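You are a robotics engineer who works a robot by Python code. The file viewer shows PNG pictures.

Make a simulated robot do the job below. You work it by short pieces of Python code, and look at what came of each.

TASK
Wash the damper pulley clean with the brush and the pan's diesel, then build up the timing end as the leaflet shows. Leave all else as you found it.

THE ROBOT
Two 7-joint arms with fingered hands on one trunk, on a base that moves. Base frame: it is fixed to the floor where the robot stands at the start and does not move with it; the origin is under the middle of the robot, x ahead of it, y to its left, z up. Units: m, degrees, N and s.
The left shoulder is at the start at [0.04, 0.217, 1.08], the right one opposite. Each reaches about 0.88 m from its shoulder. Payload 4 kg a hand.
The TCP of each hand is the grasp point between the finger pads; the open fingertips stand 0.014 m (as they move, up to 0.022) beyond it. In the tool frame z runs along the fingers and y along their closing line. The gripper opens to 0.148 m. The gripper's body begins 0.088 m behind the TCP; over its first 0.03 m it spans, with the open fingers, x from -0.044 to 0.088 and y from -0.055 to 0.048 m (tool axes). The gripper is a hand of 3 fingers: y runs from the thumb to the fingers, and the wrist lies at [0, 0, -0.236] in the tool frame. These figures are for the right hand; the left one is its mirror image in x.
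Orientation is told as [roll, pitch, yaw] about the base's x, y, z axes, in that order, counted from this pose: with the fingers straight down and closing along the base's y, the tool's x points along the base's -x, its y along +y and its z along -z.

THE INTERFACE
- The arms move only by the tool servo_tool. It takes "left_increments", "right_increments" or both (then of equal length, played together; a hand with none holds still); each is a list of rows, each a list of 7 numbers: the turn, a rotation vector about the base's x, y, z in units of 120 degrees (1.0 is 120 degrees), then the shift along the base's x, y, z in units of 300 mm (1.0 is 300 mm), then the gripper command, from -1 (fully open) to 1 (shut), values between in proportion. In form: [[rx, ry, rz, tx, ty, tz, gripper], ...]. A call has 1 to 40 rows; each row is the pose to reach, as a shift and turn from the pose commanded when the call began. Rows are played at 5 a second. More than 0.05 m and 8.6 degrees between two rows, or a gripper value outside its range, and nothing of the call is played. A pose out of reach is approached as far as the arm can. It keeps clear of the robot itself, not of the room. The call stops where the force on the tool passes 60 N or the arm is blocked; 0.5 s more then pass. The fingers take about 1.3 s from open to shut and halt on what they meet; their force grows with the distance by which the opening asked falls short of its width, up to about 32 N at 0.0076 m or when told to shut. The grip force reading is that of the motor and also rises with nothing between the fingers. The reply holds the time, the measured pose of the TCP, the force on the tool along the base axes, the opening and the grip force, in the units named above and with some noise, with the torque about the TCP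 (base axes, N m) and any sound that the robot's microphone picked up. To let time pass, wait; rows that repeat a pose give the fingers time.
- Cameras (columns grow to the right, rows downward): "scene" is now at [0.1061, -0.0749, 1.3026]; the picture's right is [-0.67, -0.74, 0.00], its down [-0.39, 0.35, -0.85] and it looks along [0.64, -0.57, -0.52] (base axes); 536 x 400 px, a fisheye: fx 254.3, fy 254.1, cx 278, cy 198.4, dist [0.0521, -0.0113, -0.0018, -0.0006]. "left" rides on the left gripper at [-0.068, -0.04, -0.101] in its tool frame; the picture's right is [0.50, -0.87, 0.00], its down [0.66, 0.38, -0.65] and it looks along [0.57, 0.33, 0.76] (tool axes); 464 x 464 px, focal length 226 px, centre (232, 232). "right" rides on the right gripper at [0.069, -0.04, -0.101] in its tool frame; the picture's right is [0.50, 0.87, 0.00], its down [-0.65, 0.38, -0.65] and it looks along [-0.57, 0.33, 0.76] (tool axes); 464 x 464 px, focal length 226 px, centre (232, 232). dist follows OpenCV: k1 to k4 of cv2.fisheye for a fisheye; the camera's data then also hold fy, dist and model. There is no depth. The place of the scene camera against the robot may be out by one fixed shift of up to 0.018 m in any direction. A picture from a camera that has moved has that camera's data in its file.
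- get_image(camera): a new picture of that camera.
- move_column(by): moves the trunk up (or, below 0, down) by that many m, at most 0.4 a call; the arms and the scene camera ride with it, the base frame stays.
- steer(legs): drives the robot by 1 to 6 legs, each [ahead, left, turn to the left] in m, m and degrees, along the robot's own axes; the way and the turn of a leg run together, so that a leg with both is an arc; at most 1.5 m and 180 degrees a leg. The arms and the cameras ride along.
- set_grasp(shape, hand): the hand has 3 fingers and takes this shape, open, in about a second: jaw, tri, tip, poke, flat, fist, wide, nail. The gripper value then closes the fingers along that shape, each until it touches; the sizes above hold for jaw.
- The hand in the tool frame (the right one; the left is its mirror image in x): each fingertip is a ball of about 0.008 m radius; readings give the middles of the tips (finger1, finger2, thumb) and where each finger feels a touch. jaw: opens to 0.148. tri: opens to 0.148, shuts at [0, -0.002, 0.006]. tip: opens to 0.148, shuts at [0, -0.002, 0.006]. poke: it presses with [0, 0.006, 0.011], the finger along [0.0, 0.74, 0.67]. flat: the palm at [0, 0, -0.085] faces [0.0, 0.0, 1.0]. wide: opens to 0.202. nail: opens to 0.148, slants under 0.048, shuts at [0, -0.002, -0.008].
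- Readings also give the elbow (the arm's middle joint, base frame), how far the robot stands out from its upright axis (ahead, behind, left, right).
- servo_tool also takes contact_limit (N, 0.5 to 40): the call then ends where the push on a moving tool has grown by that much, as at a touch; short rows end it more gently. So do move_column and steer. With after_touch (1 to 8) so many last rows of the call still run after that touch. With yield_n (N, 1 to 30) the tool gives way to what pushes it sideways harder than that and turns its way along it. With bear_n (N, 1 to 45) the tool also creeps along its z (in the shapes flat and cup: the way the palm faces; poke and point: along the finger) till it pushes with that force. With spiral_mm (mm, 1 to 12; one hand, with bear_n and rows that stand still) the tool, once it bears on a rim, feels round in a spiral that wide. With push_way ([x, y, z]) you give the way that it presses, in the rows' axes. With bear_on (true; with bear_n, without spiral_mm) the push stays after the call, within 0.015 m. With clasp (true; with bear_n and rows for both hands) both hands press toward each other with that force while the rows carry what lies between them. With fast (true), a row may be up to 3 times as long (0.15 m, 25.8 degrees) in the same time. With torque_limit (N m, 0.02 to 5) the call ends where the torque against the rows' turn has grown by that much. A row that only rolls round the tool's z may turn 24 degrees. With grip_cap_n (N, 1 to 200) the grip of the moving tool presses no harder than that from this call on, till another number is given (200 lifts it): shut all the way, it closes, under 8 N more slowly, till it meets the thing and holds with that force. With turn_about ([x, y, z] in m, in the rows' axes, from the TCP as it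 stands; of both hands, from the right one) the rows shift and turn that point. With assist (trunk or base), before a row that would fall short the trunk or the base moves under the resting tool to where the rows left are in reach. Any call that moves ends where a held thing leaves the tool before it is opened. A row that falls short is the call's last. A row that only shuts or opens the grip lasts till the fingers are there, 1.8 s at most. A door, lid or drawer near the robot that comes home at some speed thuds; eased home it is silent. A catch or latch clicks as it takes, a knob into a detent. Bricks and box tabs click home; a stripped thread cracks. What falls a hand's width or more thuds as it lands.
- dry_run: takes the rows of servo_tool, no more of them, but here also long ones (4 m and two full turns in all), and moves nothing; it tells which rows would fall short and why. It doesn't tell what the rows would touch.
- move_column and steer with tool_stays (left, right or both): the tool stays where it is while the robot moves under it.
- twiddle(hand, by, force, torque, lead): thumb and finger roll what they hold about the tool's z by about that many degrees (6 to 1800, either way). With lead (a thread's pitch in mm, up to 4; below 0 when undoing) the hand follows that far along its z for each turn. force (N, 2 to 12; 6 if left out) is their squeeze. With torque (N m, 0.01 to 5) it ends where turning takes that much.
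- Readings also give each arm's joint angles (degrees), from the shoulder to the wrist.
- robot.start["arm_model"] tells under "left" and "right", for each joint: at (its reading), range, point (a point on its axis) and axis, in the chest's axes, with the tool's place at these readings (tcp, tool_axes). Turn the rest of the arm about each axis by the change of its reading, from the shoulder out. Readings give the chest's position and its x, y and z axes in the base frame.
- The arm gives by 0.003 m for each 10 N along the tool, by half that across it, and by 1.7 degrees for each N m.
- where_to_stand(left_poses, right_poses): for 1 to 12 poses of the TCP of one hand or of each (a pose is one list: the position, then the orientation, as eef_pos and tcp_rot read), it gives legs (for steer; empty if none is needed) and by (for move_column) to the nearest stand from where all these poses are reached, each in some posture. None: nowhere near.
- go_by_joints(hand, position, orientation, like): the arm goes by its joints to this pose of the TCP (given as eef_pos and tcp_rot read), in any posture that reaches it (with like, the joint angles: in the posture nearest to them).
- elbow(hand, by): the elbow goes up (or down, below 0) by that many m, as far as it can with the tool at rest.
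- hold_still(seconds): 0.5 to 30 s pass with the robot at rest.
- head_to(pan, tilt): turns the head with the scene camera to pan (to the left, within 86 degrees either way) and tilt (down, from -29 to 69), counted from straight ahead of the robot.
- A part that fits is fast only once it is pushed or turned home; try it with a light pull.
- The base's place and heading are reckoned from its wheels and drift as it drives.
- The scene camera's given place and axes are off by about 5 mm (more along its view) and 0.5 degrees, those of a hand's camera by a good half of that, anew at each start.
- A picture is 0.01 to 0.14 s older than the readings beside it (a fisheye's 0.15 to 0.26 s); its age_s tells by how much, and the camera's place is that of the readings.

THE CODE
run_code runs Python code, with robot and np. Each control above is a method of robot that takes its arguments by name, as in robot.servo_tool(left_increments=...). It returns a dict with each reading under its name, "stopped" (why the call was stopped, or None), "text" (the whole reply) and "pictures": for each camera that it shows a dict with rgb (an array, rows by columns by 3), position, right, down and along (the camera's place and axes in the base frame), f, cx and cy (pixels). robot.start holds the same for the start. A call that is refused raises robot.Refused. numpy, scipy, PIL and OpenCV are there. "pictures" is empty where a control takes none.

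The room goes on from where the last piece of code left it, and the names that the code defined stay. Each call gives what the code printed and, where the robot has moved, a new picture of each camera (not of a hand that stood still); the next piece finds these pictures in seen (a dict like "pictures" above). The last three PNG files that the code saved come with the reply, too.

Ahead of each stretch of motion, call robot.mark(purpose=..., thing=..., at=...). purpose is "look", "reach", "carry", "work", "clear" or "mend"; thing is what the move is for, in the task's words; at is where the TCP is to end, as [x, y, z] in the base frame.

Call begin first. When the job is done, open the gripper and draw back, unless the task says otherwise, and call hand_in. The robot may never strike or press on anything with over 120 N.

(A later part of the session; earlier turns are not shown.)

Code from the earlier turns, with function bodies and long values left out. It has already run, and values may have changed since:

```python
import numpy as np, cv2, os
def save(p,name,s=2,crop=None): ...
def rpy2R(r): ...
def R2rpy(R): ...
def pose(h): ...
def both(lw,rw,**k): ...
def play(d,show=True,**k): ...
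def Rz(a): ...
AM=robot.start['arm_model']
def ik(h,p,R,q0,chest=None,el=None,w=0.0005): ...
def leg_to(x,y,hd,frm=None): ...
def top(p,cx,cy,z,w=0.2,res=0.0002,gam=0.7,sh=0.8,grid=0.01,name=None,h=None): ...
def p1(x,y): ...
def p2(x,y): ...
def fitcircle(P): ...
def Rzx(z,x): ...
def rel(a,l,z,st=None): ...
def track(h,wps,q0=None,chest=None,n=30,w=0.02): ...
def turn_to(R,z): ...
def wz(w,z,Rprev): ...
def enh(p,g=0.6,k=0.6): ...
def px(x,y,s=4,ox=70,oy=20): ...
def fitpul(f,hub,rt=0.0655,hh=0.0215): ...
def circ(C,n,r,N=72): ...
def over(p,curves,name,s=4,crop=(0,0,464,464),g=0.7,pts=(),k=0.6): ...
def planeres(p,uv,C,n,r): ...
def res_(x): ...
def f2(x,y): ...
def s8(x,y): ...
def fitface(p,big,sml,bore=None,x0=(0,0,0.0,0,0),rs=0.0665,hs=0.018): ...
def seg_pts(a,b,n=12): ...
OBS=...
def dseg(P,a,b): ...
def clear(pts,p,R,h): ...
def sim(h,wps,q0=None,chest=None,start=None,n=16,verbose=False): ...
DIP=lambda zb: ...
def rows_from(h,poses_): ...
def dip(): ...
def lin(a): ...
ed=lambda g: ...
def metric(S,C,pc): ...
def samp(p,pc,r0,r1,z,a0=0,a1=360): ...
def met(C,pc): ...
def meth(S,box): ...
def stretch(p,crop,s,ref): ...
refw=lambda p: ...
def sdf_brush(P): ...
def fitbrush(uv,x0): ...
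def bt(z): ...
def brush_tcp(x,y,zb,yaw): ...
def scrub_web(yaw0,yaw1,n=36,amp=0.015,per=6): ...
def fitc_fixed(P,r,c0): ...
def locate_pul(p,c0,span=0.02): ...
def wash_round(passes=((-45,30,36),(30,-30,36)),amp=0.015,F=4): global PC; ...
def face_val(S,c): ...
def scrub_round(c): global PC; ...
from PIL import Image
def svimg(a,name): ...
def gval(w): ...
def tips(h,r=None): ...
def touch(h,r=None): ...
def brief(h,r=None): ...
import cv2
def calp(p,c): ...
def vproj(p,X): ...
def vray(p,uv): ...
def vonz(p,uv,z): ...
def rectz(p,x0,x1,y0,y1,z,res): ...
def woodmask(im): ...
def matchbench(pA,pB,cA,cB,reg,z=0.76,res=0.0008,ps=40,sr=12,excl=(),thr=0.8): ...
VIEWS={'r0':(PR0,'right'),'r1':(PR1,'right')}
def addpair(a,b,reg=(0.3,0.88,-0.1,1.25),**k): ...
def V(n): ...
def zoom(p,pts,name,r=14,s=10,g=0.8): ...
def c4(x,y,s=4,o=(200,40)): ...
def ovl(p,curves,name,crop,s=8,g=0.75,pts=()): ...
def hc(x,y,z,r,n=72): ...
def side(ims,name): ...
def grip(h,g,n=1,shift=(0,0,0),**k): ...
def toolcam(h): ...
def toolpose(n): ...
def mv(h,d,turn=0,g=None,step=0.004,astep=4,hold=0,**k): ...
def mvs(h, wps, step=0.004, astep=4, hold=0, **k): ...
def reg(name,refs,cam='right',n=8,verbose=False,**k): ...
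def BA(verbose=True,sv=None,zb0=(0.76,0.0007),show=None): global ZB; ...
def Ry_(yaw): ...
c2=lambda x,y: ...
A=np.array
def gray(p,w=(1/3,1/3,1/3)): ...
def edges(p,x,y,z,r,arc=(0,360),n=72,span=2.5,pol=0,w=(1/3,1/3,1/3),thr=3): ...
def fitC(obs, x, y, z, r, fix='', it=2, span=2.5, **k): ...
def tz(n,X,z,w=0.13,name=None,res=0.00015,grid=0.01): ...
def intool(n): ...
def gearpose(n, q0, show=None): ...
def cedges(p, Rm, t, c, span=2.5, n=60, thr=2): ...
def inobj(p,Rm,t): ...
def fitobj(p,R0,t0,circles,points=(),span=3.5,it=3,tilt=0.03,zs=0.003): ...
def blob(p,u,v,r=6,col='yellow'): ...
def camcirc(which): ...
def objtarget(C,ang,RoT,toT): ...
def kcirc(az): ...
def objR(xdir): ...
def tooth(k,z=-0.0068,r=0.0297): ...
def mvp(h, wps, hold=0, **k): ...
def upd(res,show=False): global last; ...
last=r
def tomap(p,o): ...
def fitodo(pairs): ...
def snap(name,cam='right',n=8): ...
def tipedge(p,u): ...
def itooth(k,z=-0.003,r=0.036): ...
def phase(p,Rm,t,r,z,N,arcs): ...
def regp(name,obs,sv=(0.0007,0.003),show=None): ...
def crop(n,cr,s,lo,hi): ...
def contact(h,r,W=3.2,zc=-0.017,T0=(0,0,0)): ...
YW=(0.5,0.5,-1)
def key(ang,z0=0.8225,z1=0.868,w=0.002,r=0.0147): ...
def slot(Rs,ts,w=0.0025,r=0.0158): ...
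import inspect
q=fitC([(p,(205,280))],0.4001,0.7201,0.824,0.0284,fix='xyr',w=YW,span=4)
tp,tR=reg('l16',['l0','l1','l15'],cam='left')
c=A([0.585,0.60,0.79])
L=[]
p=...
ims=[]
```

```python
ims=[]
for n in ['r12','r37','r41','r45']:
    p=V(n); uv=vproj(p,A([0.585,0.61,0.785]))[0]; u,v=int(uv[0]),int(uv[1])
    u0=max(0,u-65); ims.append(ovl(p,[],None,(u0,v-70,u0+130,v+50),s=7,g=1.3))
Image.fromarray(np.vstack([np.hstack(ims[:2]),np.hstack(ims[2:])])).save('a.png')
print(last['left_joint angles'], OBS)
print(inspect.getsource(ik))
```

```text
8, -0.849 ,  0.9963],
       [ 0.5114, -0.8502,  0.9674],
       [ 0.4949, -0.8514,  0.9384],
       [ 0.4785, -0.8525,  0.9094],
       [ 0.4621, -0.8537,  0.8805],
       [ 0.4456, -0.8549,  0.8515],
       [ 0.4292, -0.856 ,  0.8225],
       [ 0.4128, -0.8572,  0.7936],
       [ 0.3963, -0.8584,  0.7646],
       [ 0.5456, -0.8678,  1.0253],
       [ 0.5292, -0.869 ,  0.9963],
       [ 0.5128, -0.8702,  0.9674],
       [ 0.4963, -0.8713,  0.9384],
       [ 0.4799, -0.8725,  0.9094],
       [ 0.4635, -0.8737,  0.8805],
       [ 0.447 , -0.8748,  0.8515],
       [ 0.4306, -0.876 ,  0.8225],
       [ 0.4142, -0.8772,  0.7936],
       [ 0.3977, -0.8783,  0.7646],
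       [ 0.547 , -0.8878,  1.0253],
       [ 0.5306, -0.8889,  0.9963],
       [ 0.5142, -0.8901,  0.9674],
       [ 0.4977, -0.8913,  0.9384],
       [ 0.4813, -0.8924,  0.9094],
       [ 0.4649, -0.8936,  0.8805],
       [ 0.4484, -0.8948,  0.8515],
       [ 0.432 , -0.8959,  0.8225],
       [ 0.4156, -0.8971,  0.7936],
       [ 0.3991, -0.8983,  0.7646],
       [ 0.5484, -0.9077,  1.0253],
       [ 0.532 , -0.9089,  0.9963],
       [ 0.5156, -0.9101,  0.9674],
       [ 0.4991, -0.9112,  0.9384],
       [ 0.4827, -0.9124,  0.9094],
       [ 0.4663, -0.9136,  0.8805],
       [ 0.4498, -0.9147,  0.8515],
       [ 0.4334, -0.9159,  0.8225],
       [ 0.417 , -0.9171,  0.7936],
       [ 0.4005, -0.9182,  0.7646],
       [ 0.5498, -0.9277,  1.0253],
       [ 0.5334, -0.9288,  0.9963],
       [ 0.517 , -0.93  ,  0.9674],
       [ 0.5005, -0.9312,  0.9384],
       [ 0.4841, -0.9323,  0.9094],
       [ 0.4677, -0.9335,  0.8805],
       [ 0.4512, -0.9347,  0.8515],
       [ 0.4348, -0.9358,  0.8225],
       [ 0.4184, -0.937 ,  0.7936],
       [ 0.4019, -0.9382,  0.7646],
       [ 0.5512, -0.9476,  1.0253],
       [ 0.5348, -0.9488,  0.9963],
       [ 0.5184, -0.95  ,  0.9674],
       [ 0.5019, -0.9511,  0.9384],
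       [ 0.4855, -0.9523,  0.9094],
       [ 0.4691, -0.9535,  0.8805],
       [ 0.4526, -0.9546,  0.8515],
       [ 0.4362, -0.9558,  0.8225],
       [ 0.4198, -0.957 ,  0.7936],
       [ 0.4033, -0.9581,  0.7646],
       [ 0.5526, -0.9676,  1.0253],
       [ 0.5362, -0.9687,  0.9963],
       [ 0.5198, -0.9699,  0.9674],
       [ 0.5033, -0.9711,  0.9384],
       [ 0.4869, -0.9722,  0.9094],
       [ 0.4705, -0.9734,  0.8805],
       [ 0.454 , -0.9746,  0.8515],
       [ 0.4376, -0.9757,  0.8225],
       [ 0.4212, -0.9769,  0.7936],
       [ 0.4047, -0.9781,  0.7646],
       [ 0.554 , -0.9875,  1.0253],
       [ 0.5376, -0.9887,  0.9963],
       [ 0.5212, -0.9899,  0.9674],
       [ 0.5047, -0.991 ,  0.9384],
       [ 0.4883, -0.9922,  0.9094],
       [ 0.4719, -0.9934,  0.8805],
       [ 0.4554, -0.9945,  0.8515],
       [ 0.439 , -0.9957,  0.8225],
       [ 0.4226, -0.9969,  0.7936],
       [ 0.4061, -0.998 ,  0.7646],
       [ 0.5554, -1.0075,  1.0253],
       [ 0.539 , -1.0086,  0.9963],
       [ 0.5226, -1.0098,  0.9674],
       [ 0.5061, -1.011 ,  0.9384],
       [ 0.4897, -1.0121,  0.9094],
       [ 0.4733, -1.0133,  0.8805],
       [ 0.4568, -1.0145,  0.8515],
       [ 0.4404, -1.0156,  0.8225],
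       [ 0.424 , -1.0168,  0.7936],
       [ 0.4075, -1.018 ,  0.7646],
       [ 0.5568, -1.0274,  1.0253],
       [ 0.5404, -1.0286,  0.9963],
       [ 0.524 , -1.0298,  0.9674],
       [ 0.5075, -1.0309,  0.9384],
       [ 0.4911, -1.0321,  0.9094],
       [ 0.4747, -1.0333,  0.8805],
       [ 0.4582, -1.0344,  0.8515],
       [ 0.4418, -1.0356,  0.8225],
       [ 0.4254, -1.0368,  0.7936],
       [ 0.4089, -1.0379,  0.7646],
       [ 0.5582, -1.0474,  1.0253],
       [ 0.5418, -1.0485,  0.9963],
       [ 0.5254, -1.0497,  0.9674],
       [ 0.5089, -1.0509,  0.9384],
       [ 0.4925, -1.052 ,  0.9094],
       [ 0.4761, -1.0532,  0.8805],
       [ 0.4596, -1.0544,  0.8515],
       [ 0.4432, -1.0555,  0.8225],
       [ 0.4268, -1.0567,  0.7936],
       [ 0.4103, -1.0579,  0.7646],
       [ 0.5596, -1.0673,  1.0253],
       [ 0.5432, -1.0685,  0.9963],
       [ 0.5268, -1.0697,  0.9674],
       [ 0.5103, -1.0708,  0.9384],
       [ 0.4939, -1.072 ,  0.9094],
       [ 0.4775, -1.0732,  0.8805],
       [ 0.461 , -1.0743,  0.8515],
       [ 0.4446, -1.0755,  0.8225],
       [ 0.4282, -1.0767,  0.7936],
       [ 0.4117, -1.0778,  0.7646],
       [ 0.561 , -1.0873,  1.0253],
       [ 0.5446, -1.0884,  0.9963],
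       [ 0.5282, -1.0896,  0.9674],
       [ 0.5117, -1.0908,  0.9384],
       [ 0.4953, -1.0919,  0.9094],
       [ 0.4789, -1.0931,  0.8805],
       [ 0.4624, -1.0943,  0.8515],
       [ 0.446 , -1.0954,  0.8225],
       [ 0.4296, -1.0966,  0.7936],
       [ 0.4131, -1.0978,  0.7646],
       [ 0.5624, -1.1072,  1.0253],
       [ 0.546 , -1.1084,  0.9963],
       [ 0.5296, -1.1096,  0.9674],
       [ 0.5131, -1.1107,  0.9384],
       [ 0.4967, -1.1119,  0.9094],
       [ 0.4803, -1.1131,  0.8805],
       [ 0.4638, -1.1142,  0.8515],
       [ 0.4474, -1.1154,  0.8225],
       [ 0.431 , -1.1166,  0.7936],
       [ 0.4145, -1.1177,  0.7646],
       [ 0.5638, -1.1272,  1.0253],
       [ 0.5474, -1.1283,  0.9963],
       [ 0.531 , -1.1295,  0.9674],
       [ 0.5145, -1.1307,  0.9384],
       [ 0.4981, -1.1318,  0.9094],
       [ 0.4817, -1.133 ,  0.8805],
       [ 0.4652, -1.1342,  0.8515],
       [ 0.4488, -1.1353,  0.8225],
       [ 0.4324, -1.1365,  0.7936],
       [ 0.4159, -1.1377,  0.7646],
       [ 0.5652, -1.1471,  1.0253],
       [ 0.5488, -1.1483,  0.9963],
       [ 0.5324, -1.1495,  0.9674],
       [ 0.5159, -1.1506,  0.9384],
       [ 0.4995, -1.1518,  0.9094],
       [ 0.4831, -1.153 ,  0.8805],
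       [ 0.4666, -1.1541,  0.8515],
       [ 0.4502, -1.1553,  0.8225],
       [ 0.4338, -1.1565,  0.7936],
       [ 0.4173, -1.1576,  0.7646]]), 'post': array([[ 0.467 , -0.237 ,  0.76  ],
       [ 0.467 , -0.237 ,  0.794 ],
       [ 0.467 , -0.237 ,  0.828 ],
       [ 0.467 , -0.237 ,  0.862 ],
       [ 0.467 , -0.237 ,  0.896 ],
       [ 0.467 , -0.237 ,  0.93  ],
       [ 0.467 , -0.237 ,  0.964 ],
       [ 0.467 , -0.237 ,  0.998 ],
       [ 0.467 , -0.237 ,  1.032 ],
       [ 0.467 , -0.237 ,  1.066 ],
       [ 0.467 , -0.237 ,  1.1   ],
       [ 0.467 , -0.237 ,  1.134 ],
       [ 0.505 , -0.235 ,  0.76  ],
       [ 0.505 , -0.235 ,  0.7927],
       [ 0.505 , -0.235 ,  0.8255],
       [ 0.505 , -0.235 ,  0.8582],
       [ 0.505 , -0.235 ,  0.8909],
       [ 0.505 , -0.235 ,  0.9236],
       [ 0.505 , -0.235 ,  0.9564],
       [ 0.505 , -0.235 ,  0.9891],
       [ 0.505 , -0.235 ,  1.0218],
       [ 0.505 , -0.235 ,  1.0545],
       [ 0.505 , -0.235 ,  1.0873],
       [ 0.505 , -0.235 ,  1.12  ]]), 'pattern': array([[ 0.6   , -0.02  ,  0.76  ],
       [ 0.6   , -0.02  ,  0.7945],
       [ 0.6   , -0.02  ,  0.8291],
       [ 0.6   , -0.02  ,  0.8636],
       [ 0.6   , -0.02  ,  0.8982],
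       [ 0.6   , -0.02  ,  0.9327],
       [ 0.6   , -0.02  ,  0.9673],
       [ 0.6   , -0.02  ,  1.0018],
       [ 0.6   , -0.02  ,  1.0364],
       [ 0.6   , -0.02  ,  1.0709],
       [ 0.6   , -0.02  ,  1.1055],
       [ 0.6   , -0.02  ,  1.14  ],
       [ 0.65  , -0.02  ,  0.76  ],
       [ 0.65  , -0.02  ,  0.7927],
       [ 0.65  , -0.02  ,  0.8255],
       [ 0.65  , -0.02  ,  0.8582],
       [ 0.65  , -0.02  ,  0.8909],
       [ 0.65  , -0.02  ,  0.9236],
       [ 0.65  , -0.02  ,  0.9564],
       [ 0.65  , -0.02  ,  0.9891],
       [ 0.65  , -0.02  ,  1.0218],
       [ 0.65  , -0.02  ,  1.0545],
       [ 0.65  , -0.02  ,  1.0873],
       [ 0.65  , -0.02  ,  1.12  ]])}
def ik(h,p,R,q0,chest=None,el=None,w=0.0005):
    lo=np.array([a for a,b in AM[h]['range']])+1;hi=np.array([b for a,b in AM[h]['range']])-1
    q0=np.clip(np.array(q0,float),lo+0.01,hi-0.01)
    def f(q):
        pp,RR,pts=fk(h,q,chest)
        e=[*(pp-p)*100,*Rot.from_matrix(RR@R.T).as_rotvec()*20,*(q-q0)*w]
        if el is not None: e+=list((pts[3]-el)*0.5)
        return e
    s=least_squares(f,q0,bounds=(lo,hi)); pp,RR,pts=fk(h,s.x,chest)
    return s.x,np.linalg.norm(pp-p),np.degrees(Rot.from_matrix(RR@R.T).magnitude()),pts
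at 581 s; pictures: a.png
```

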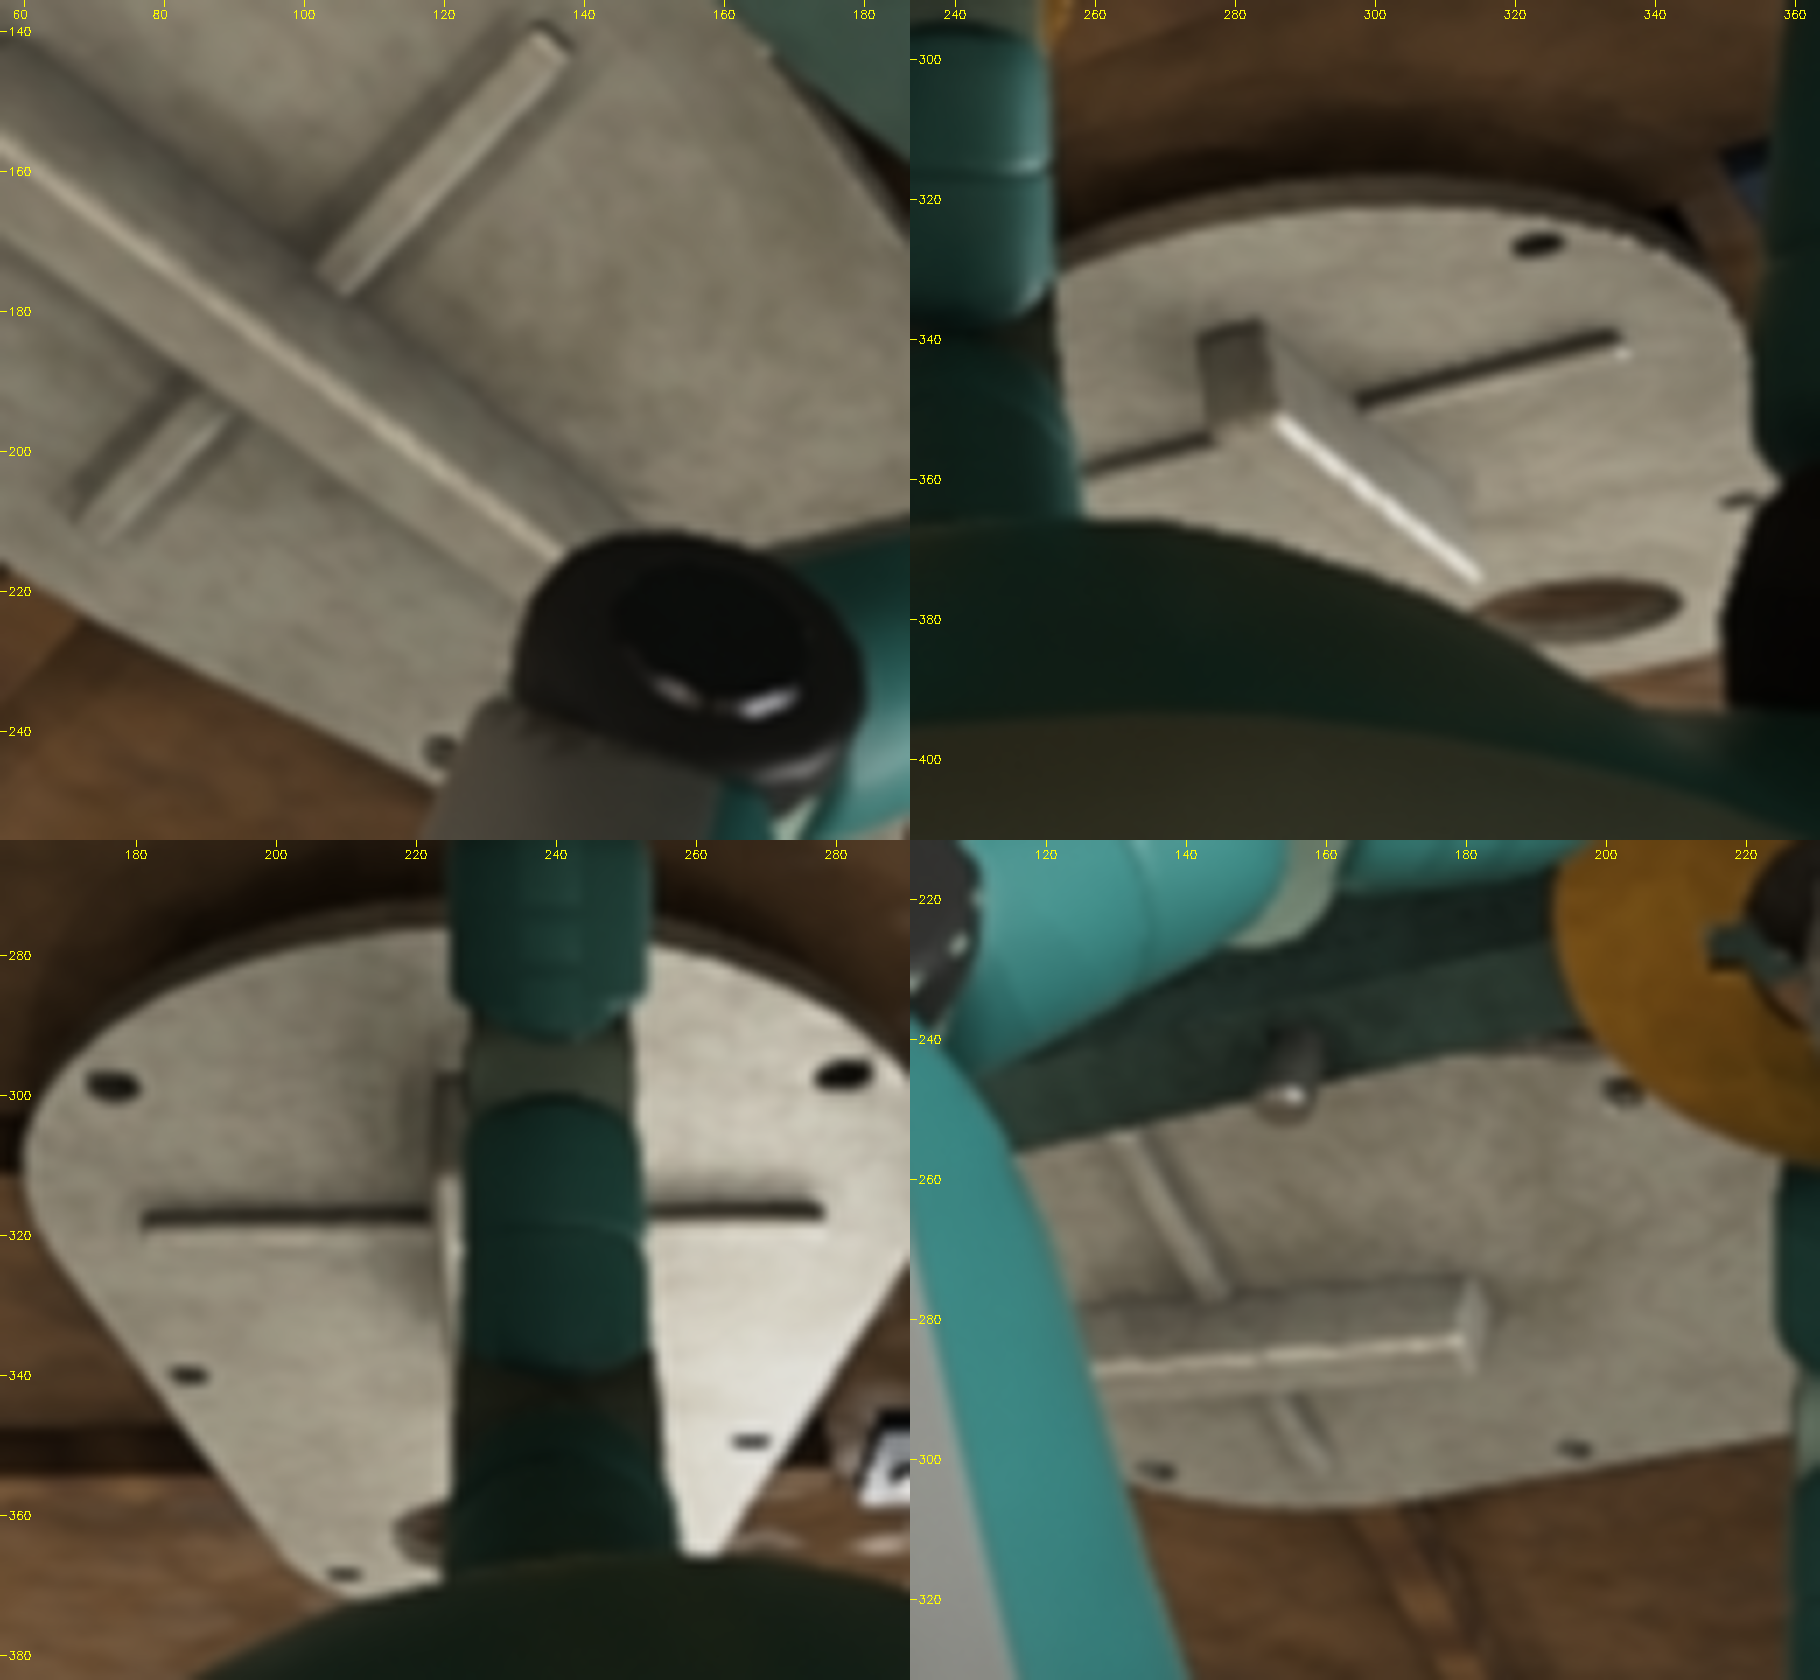

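```python
def tri2(*obs):
    M=np.zeros((3,3)); b=np.zeros(3); Ls=[]
    for n,uv in obs:
        p=V(n); d=vray(p,A([uv],float))[0]; d/=np.linalg.norm(d); o=A(p['position']); P=np.eye(3)-np.outer(d,d); M+=P; b+=P@o; Ls.append((P,o))
    X=np.linalg.solve(M,b); return X.round(4),[round(float(np.linalg.norm(P@(X-o)))*1000,2) for P,o in Ls]
print(tri2(('r37',(315,374)),('r45',(179.5,283.3))))
print(vonz(V('r37'),A([[284,337.5],[275,340]]),0.777).round(4), vonz(V('r37'),A([[286,351],[276.5,353]]),0.795).round(4))
print(vonz(V('r37'),A([[335,341],[256,360]]),0.780).round(4))
print(vonz(V('r41'),A([[181,317.5],[278,316.5]]),0.779).round(4))
print(last['chest position'], {k:AM['left'][k] for k in ['range']})
for yaw in [-6.3,173.7]:
  for P_,y in [((0.625,1.112,0.761),yaw),((0.352,0.62,0.83),yaw-90.2)]:
    best=[]
    for s in range(12):
        rs=np.random.RandomState(s); q0=A(last['left_joint angles'])+(rs.randn(7)*40 if s else 0)
        q,ep,er,pts=ik('left',A(P_),rpy2R([0,0,y]),q0,w=0.0003)
        best.append((round(ep,4),round(er,1),q.round(),pts[3].round(2)))
    print(P_,y); [print('  ',b) for b in best[:4]]
```

```text
(array([0.5733, 0.6335, 0.7956]), [0.15, 0.15])
[[0.5806 0.5429 0.777 ]
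 [0.5934 0.5436 0.777 ]] [[0.5798 0.5387 0.795 ]
 [0.592  0.5382 0.795 ]]
[[0.5262 0.5791 0.78  ]
 [0.6409 0.5832 0.78  ]]
[[0.6405 0.5812 0.779 ]
 [0.5252 0.5748 0.779 ]]
[0.0271, 0.6105, 1.2689] {'range': [[-66.0, 170.0], [-23.0, 147.0], [-147.0, 147.0], [2.0, 144.0], [-164.0, 164.0], [-164.0, 164.0], [-172.0, 172.0]]}
(0.625, 1.112, 0.761) -6.3
   (np.float64(0.0206), np.float64(6.0), array([  65.,   28., -102.,   11.,  -90.,   68., -135.]), array([0.36, 0.98, 1.12]))
   (np.float64(0.0206), np.float64(6.0), array([  67.,   27., -125.,   11.,  -66.,   65., -135.]), array([0.36, 0.98, 1.12]))
   (np.float64(0.0206), np.float64(6.0), array([  65.,   28., -101.,   11.,  -91.,   68., -135.]), array([0.36, 0.98, 1.12]))
   (np.float64(0.0206), np.float64(6.0), array([  66.,   28., -117.,   11.,  -74.,   66., -135.]), array([0.36, 0.98, 1.12]))
(0.352, 0.62, 0.83) -96.5
   (np.float64(0.0), np.float64(0.0), array([  77.,   10., -117.,  113., -138.,   82., -101.]), array([0.41, 0.87, 1.18]))
   (np.float64(0.0), np.float64(0.0), array([  99.,  -10., -146.,  113., -118.,   40.,  -70.]), array([0.42, 0.76, 1.3 ]))
   (np.float64(0.0), np.float64(0.0), array([  81.,    8., -121.,  113., -134.,   76.,  -96.]), array([0.42, 0.86, 1.2 ]))
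   (np.float64(0.0), np.float64(0.0), array([  83.,    6., -125.,  113., -132.,   72.,  -93.]), array([0.42, 0.85, 1.21]))
(0.625, 1.112, 0.761) 173.7
   (np.float64(0.0267), np.float64(16.4), array([  62.,   30., -146.,    3., -163.,  -69., -119.]), array([0.33, 1.  , 1.09]))
   (np.float64(0.0267), np.float64(16.4), array([  62.,   30., -146.,    3., -163.,  -69., -119.]), array([0.33, 1.  , 1.09]))
   (np.float64(0.0267), np.float64(16.4), array([  62.,   30., -146.,    3., -163.,  -69., -119.]), array([0.33, 1.  , 1.09]))
   (np.float64(0.0206), np.float64(6.0), array([  66.,   27., -122.,   11.,  -69.,   65.,   45.]), array([0.36, 0.98, 1.12]))
(0.352, 0.62, 0.83) 83.49999999999999
   (np.float64(0.0), np.float64(0.0), array([  55.,   15.,  -91.,  113., -163.,  115.,   51.]), array([0.35, 0.9 , 1.06]))
   (np.float64(0.0), np.float64(0.0), array([  92.,   -1., -136.,  113., -124.,   56.,   98.]), array([0.42, 0.81, 1.26]))
   (np.float64(0.1062), np.float64(23.5), array([ 116.,  -22., -146.,  133., -161.,   36., -171.]), array([0.37, 0.68, 1.39]))
   (np.float64(0.0), np.float64(0.0), array([  55.,   15.,  -91.,  113., -163.,  115.,   51.]), array([0.35, 0.9 , 1.06]))
at 581 s; pictures: none, as the robot has not moved
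```

```python
STUD={'stud1':(0.3555,0.5301,0.842),'stud2':(0.3605,0.7396,0.842),'stud3':(0.4668,0.5365,0.842),'stud4':(0.4364,0.7454,0.842),'dowN':(0.3499,0.6652,0.839),'dowF':(0.4651,0.6378,0.839)}
def sheet(k,X,names=None,name='a.png',r=12,s=7,maxn=24,rad=0.004):
    T=[];used=[]
    for n,(p0,cam) in VIEWS.items():
        if cam=='scene' or (names and n not in names): continue
        p=V(n); d=A(X)-p['position']
        if d@p['along']<=0: continue
        uv=vproj(p,A(X))[0]
        if not(r+1<uv[0]<462-r and r+1<uv[1]<370): continue
        u,v=int(round(uv[0])),int(round(uv[1])); w=np.asarray(p['rgb'],np.float32)[v-3:v+4,u-3:u+4].mean((0,1))
        if w[1]-w[0]>14 or np.linalg.norm(d)>0.26: continue
        im=cv2.resize(np.asarray(p['rgb'],np.float32)[v-r:v+r+1,u-r:u+r+1],None,fx=s,fy=s,interpolation=cv2.INTER_CUBIC).clip(0,255).astype(np.uint8).copy()
        for q in (vproj(p,hc(*X,rad,16))-[u-r,v-r]+.5)*s-.5: cv2.circle(im,(int(round(q[0])),int(round(q[1]))),1,(255,0,0),-1)
        cv2.putText(im,n,(2,12),0,0.45,(255,255,0),1); T.append(im); used.append(n)
    T=T[:maxn]
    while len(T)%8: T.append(T[0]*0)
    return np.vstack([np.hstack(T[i:i+8]) for i in range(0,len(T),8)])
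Image.fromarray(np.vstack([sheet(k,STUD[k]) for k in ['stud1','stud3']])).save('a.png')
Image.fromarray(np.vstack([sheet(k,STUD[k]) for k in ['stud2','stud4']])).save('b.png')
```

```text
at 581 s; pictures: a.png, b.png
```

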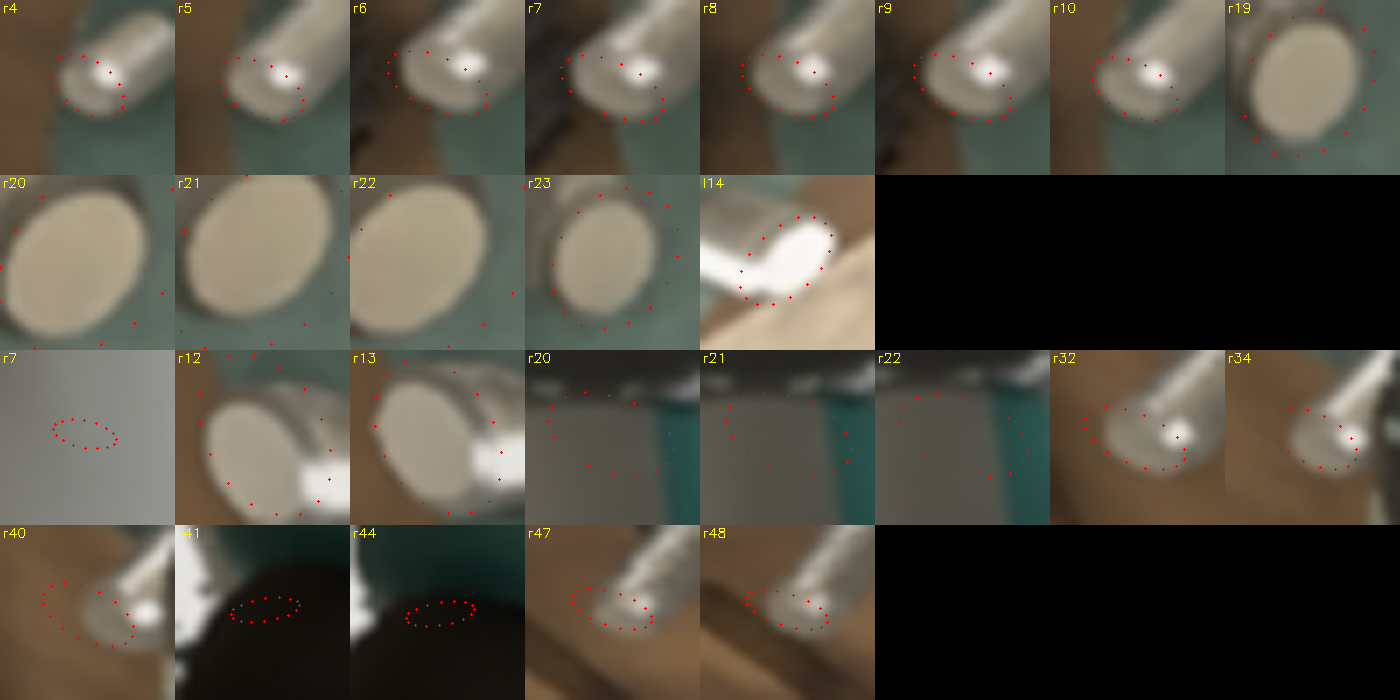

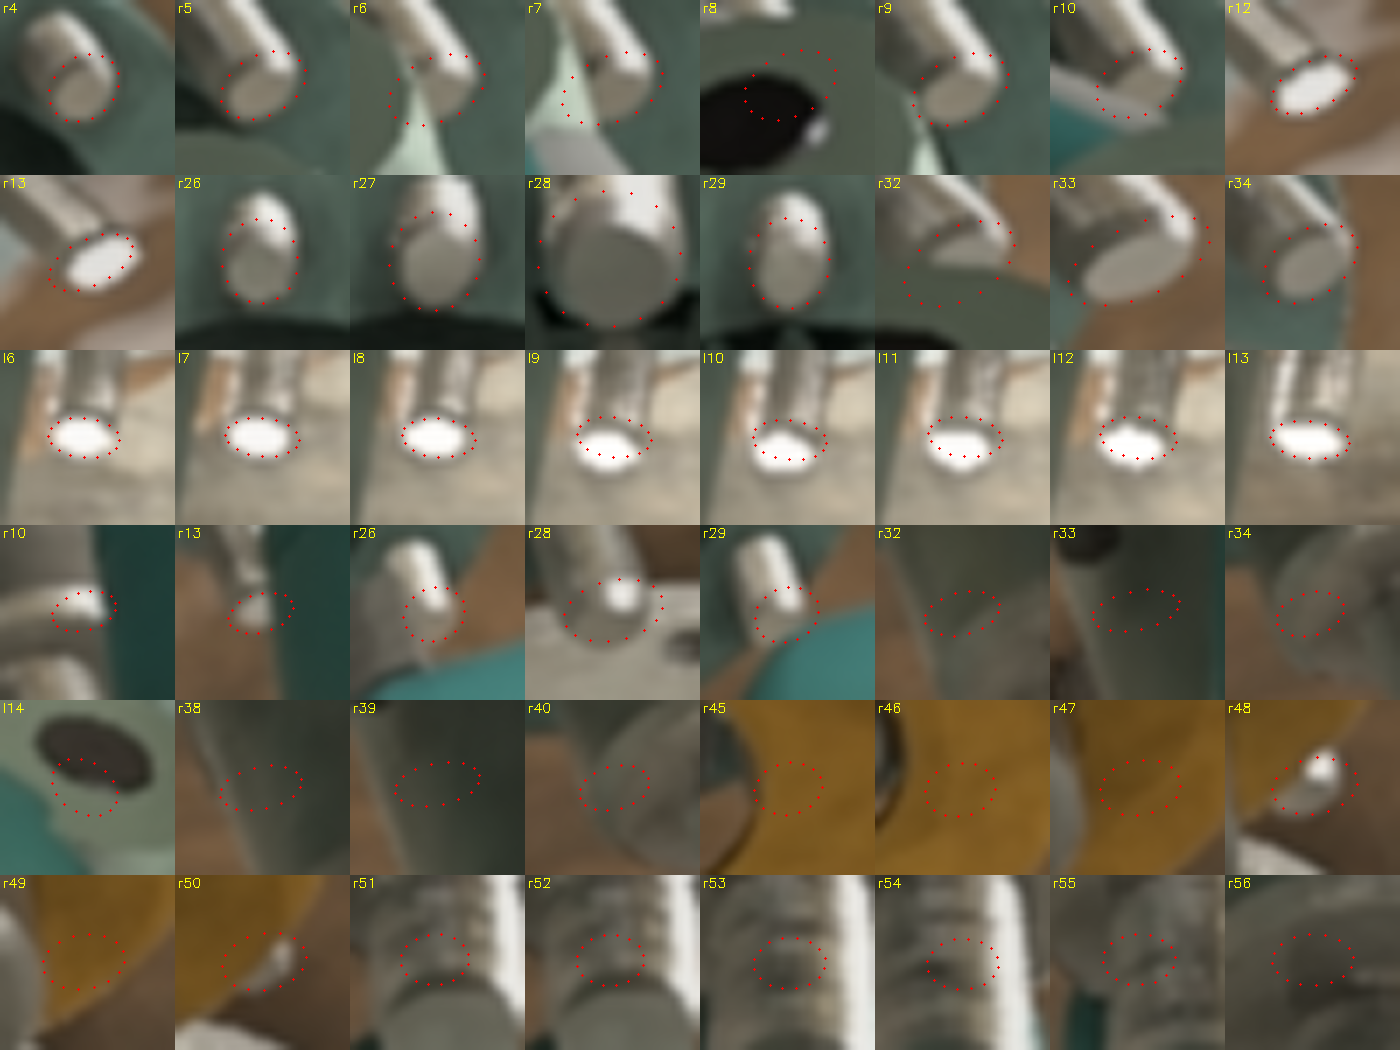

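```python
cp=A(last['chest position']); cR=A(last['chest axes']).T
for dx,dy,dz in [(0.025,0.14,0),(0.025,0.14,-0.05),(0.025,0.16,-0.05)]:
    ch=(cp+[dx,dy,dz],cR); print(dx,dy,dz)
    for h,P_,y in [('left',(0.625,1.112,0.761),-6.3),('left',(0.352,0.62,0.93),-96.5),('left',(0.352,0.62,0.83),-96.5),('right',(0.582,0.612,0.785),93.9),('right',(0.407,0.607,0.93),93.3),('right',(0.407,0.607,0.84),93.3),('right',(0.594,0.227,0.775),60),('right',(0.567,0.211,0.775),60)]:
        q,ep,er,pts=ik(h,A(P_),rpy2R([0,0,y]),last[h+'_joint angles'],ch,w=0.0005)
        print('  ',h,P_,y,round(ep,4),q.round(),pts[3].round(2))
print(AM['right']['range'])
```

```text
0.025 0.14 0
   left (0.625, 1.112, 0.761) -6.3 0.0 [  71.   29. -115.   42.  -93.   65. -103.] [0.39 1.13 1.15]
   left (0.352, 0.62, 0.93) -96.5 0.0 [  90.  -12. -110.  103. -119.   84.  -96.] [0.44 0.87 1.26]
   left (0.352, 0.62, 0.83) -96.5 0.0 [  76.  -13. -116.   94. -130.   82.  -98.] [0.42 0.87 1.17]
   right (0.582, 0.612, 0.785) 93.9 0.0 [  63.   24.  -90.   73.   94.  -86. -106.] [0.4  0.42 1.11]
   right (0.407, 0.607, 0.93) 93.3 0.0 [  75.   40.  -94.  129.  105. -105.  -59.] [0.38 0.33 1.19]
   right (0.407, 0.607, 0.84) 93.3 0.0 [  67.   38. -102.  121.   89.  -93.  -67.] [0.37 0.34 1.15]
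   right (0.594, 0.227, 0.775) 60 0.0 [  60.   36.  -76.   17.  110.  -78. -149.] [0.37 0.35 1.12]
   right (0.567, 0.211, 0.775) 60 0.0 [  56.   46.  -75.   35.  107.  -78. -141.] [0.33 0.3  1.13]
0.025 0.14 -0.05
   left (0.625, 1.112, 0.761) -6.3 0.0 [  78.   34. -117.   54.  -96.   68.  -97.] [0.39 1.16 1.14]
   left (0.352, 0.62, 0.93) -96.5 0.0 [  97.  -12. -106.  105. -112.   85.  -96.] [0.44 0.87 1.25]
   left (0.352, 0.62, 0.83) -96.5 0.0 [  83.  -13. -113.   99. -125.   83.  -96.] [0.43 0.87 1.16]
   right (0.582, 0.612, 0.785) 93.9 0.0 [  66.   26.  -87.   80.   99.  -94. -100.] [0.41 0.41 1.08]
   right (0.407, 0.607, 0.93) 93.3 0.0 [  80.   40.  -90.  132.  115. -109.  -56.] [0.39 0.33 1.17]
   right (0.407, 0.607, 0.84) 93.3 0.0 [  71.   39.  -97.  126.   98. -100.  -63.] [0.38 0.33 1.12]
   right (0.594, 0.227, 0.775) 60 0.0 [  62.   47.  -75.   39.  107.  -85. -133.] [0.34 0.29 1.1 ]
   right (0.567, 0.211, 0.775) 60 0.0 [  59.   53.  -75.   48.  107.  -84. -131.] [0.31 0.27 1.1 ]
0.025 0.16 -0.05
   left (0.625, 1.112, 0.761) -6.3 0.0 [  79.   33. -117.   56.  -98.   67.  -94.] [0.39 1.17 1.14]
   left (0.352, 0.62, 0.93) -96.5 0.0 [  97.  -15. -106.  101. -111.   84.  -97.] [0.43 0.87 1.25]
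   left (0.352, 0.62, 0.83) -96.5 0.0 [  83.  -16. -113.   95. -123.   83.  -97.] [0.43 0.87 1.17]
   right (0.582, 0.612, 0.785) 93.9 0.0 [  66.   29.  -86.   80.   99.  -94. -102.] [0.4  0.41 1.09]
   right (0.407, 0.607, 0.93) 93.3 0.0 [  80.   44.  -90.  132.  115. -109.  -59.] [0.37 0.33 1.17]
   right (0.407, 0.607, 0.84) 93.3 0.0 [ 71.  43. -97. 127.  97. -99. -66.] [0.37 0.33 1.12]
   right (0.594, 0.227, 0.775) 60 0.0 [  63.   45.  -75.   30.  109.  -85. -140.] [0.35 0.32 1.1 ]
   right (0.567, 0.211, 0.775) 60 0.0 [  60.   51.  -74.   41.  108.  -84. -137.] [0.32 0.29 1.1 ]
[[-66.0, 170.0], [-23.0, 147.0], [-147.0, 147.0], [2.0, 144.0], [-164.0, 164.0], [-164.0, 164.0], [-172.0, 172.0]]
at 581 s; pictures: none, as the robot has not moved
```

```python
robot.mark(purpose='clear',thing='oil slinger',at=[0.558,0.48,0.90])
pr,Rr=pose('right')
d=both([((0.60,0.982,0.86),[0,0,-6.3],gval(0.030))],[((pr[0]-0.0008,pr[1]-0.001,0.86),Rr,gval(0.045)),((0.400,0.720,0.925),[0,0,45],None),((0.43,0.67,0.94),[0,0,56],None),((0.558,0.48,0.90),[0,0,93.9],None)],step=0.03)
print(len(d['left_increments'])); print(robot.dry_run(**d)['text'].split('\n')[0])
r=play(d,show=False); brief('right'); brief('left'); print(last['right_elbow'],last['left_elbow'],last['chest position'])
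```

```text
16
every row is in reach
t 584.4 stop: None | right [0.5549, 0.4791, 0.8992] [-0.1, -0.1, 94.1] F [-1.0, -0.5, 0.7] T [0.0, -0.01, 0.0] w 0.0469 gf 0.0
   tips [[0.0259, 0.016, -0.0082], [-0.0265, 0.0157, -0.0077], [0.0007, -0.031, -0.0085]] right no touch
t 584.4 stop: None | left [0.5993, 0.9797, 0.8604] [0.0, 0.2, -6.2] F [0.4, -0.7, -1.0] T [-0.01, -0.03, 0.01] w 0.0301 gf 0.0
   tips [[-0.0197, 0.0103, -0.0074], [0.0205, 0.0116, -0.0078], [-0.0002, -0.0236, -0.0077]] left no touch
[0.3827, 0.2522, 1.152] [0.3535, 1.0382, 1.2267] [0.0278, 0.6084, 1.2696]
at 584 s; pictures: scene, right, left
```

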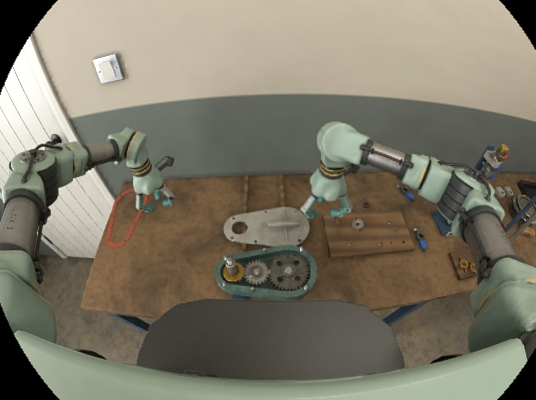

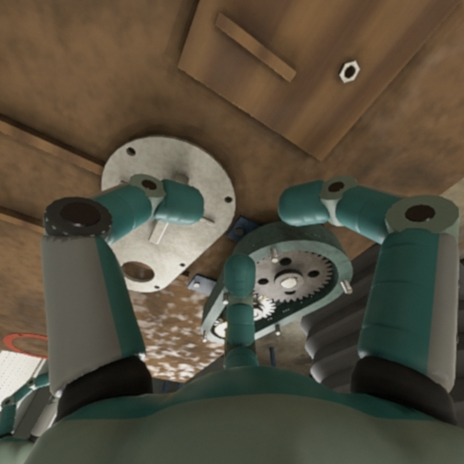

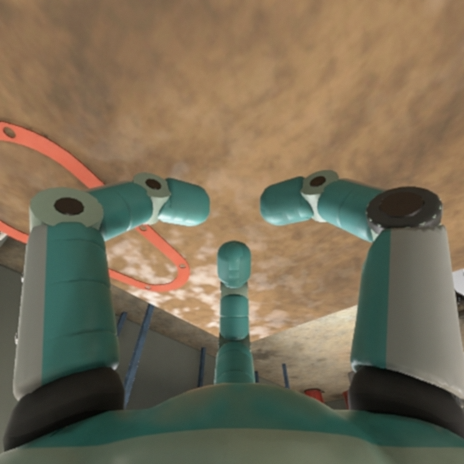

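```python
print(reg('r59',['r12','r41','r35','r34','r26'])[0]); print(reg('l17',['l16','l15','l0','l1'],cam='left')[0]); snap('s6','scene')
robot.mark(purpose='reach',thing='gasket',at=[0.624,1.110,0.86])
r=upd(robot.steer(legs=[leg_to(0.044,0.738,0.9)])); print(r['stopped'],r['robot x, y, heading']); brief('left'); brief('right')
snap('r60','right'); snap('l18','left'); snap('s7','scene')
```

```text
r59 matches [27, 32, 64, 23, 31] corr mm [-0.16 -0.63 -0.29] deg [-0.14  0.03  0.07] rms 1.02
[0.5554 0.4794 0.9002]
l17 matches [80, 80, 65, 80] corr mm [ 0.02 -1.26  0.13] deg [-0.29  0.04 -0.02] rms 0.85
[0.601  0.9815 0.8609]
None [0.0476, 0.7331, 0.8]
t 586.6 stop: None | left [0.6249, 1.1094, 0.8608] [0.0, 0.2, -6.4] F [0.3, -0.7, 0.2] T [0.0, 0.0, 0.04] w 0.0301 gf 0.1
   tips [[-0.0197, 0.0103, -0.0074], [0.0205, 0.0116, -0.0078], [-0.0002, -0.0236, -0.0077]] left no touch
t 586.6 stop: None | right [0.5803, 0.6066, 0.9] [-0.2, -0.1, 94.0] F [-0.5, 0.2, -0.3] T [-0.01, 0.0, 0.0] w 0.0469 gf 0.1
   tips [[0.0259, 0.016, -0.0082], [-0.0265, 0.0157, -0.0077], [0.0007, -0.031, -0.0085]] right no touch
at 587 s; pictures: scene, right, left
```

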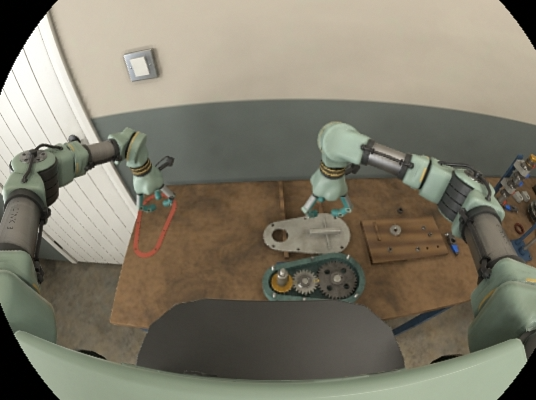

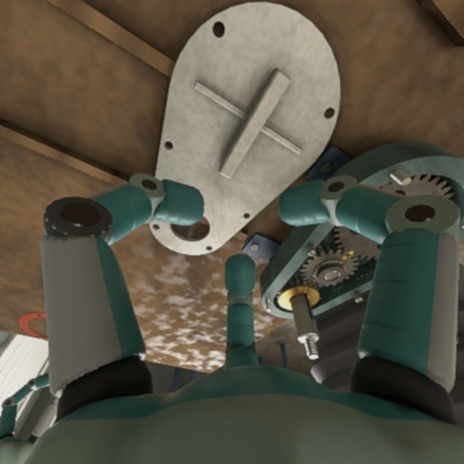

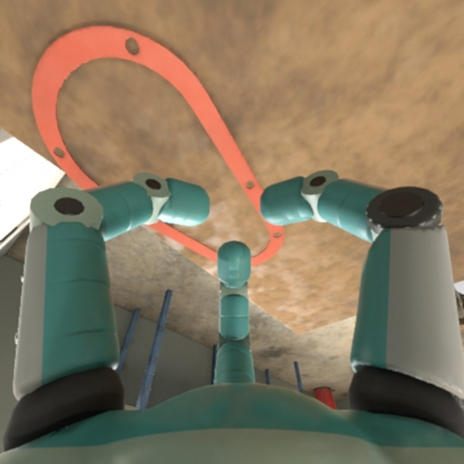

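```python
prs=[]
for a,bs in [('r60',['r59','r12','r34','r26','r45']),('l18',['l17','l16','l15'])]:
    for b in bs:
        n=addpair(a,b,reg=(0.3,0.88,0.3,1.25)); print(a,b,n)
        if n>=8: prs.append((a,b))
o,res=fitodo(prs); print(o,res)
print(fitodo([p for p in prs if p[0]=='r60']),fitodo([p for p in prs if p[0]=='l18']))
```

```text
r60 r59 30
r60 r12 33
r60 r34 52
r60 r26 41
r60 r45 38
l18 l17 33
l18 l16 74
l18 l15 76
[-0.     -0.0002 -0.1039] 0.39738411189965683
(array([-0.0001, -0.0003, -0.0716]), np.float64(0.3098980426136655)) (array([ 0.0018, -0.0009,  0.1304]), np.float64(0.30028845482032995))
at 587 s; pictures: none, as the robot has not moved
```

```python
print(reg('r60',['r59','r12','r34','r26','r45'])[0]); print(reg('l18',['l17','l16','l15'],cam='left')[0])
p=V('l18'); top(p,0.62,1.175,0.7615,w=0.2,h=0.32,res=0.0003,name='a.png',grid=0.01)
p=V('r60'); top(p,0.58,0.64,0.777,w=0.32,h=0.2,res=0.0003,name='b.png',grid=0.01)
```

```text
r60 matches [30, 33, 52, 41, 38] corr mm [ 0.69 -1.29  0.11] deg [-0.12 -0.1  -0.02] rms 0.88
[0.581 0.607 0.9  ]
l18 matches [33, 74, 76] corr mm [-0.58 -2.83  0.28] deg [-0.34  0.19  0.18] rms 1.23
[0.6266 1.11   0.8595]
at 587 s; pictures: a.png, b.png
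```

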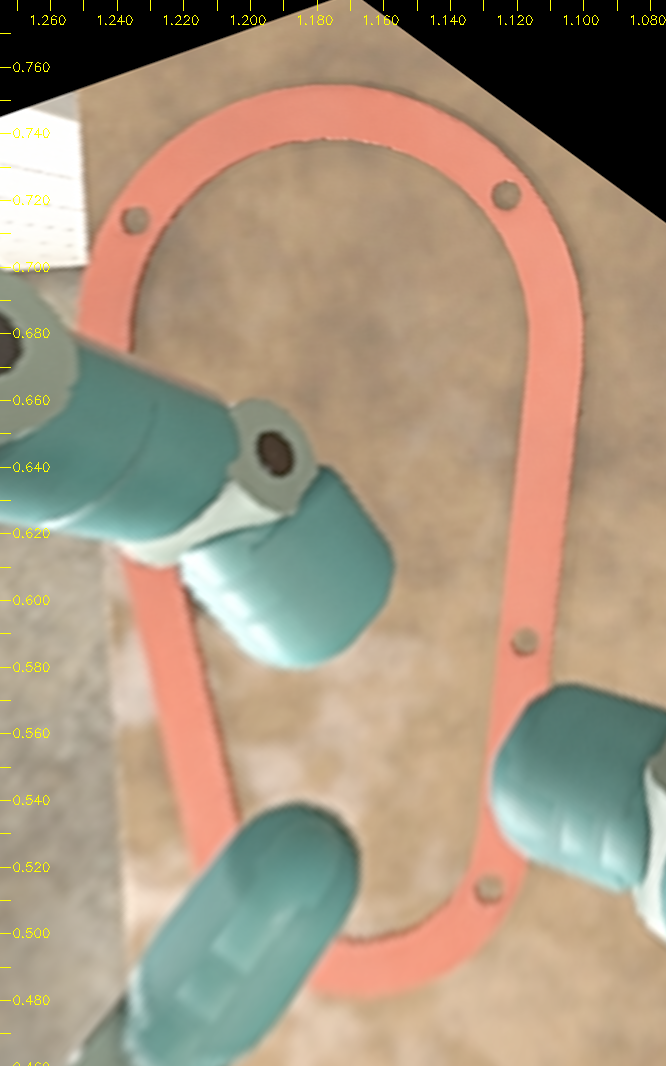

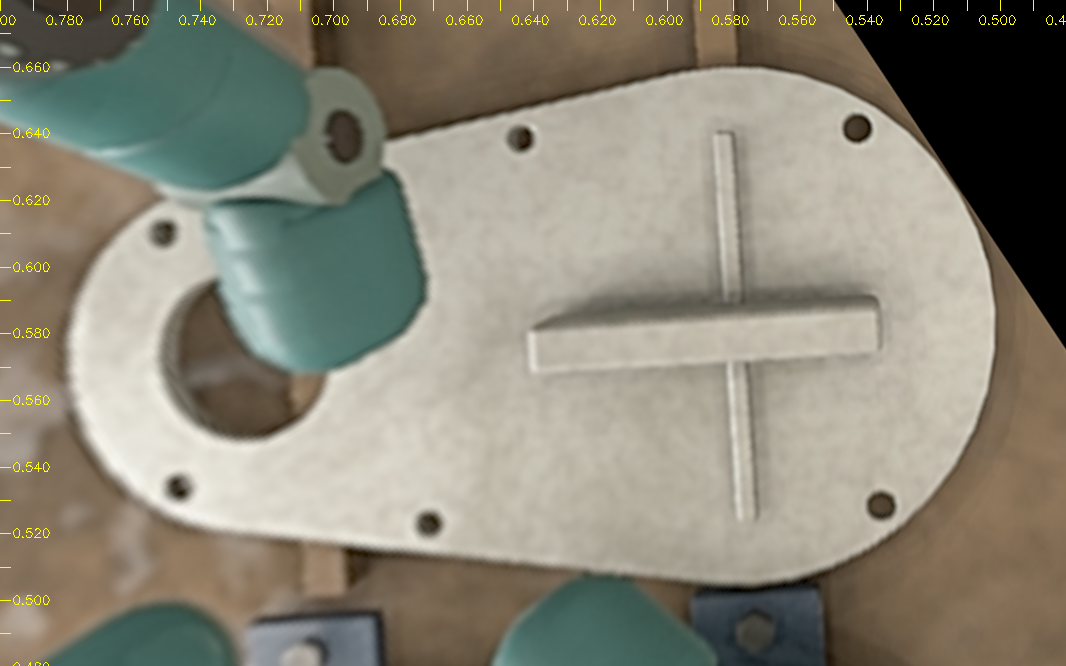

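```python
def procr(P,Q):
    P=A(P)[:,:2];Q=A(Q)[:,:2]; pc,qc=P.mean(0),Q.mean(0); H=(P-pc).T@(Q-qc); a=np.arctan2(H[0,1]-H[1,0],H[0,0]+H[1,1]); R=Rz(np.degrees(a))[:2,:2]
    t=qc-R@pc; return np.degrees(a),t,((P@R.T+t)-Q)
KEYS=['stud1','stud2','stud3','stud4','dowN','dowF']
p=V('r60'); CV={}
for k,xy in zip(KEYS,[(0.5283,0.5356),(0.5338,0.7463),(0.6417,0.5429),(0.6102,0.751),(0.523,0.6714),(0.6387,0.644)]):
    q,n,e=fitC([(p,(0,360))],*xy,0.777,0.0044,fix='z',span=2.0); CV[k]=q; print(k,q.round(4),n,e)
q,n,e=fitC([(p,(110,270))],0.573,0.7263,0.777,0.0245,fix='z',span=2.5); print('big',q.round(4),n,e)
a,t,e=procr([CV[k] for k in KEYS],[STUD[k] for k in KEYS]); print(a,t,(e*1000).round(2))
RW=(1,-0.6,-0.4)
GK={}
for k,xy,vs in [('stud1',(0.7215,1.1232),['l18','l17']),('stud2',(0.5135,1.1283),['l18','l16']),('stud3',(0.714,1.2345),['l18']),('dowN',(0.5877,1.1175),['l18']),('stud4',(0.5075,1.204),['l16','l17']),('dowF',(0.614,1.2325),['l16'])]:
    for v in vs:
        q,n,e=fitC([(V(v),(0,360))],*xy,0.7615,0.0044,fix='z',span=2.0,w=RW); print(k,v,q.round(4),n,e); GK.setdefault(k,q)
ks=['stud1','stud2','stud3','dowN']
a,t,e=procr([GK[k] for k in ks],[STUD[k] for k in ks]); print(a,t,(e*1000).round(2))
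```

```text
stud1 [0.5284 0.5357 0.777  0.0044] [72] 0.04
stud2 [0.5338 0.7464 0.777  0.0039] [72] 0.14
stud3 [0.6416 0.5429 0.777  0.0044] [72] 0.04
stud4 [0.6101 0.7511 0.777  0.0039] [72] 0.09
dowN [0.5228 0.6714 0.777  0.0037] [72] 0.09
dowF [0.6384 0.644  0.777  0.0039] [72] 0.06
big [0.5739 0.7267 0.777  0.0261] [68] 0.11
-0.06720998154683387 [-0.1743 -0.0055] [[-0.75 -0.46]
 [-0.03  0.7 ]
 [ 1.18  0.2 ]
 [ 0.37 -0.54]
 [-0.52  0.08]
 [-0.24  0.02]]
stud1 l18 [0.7214 1.1231 0.7615 0.0043] [72] 0.09
stud1 l17 [0.7221 1.1243 0.7615 0.0041] [72] 0.13
stud2 l18 [0.5137 1.1281 0.7615 0.004 ] [72] 0.22
stud2 l16 [0.5133 1.1281 0.7615 0.0036] [72] 0.24
stud3 l18 [0.714  1.2343 0.7615 0.0041] [72] 0.08
dowN l18 [0.5877 1.1174 0.7615 0.0039] [72] 0.04
stud4 l16 [0.5082 1.2033 0.7615 0.0036] [61] 0.19
stud4 l17 [0.5088 1.2047 0.7615 0.0035] [54] 0.21
dowF l16 [0.6139 1.2319 0.7615 0.0037] [45] 0.2
-90.24594609922745 [-0.7648  1.257 ] [[-0.31  0.69]
 [ 0.55 -1.16]
 [-0.38  1.2 ]
 [ 0.14 -0.73]]
at 587 s; pictures: none, as the robot has not moved
```

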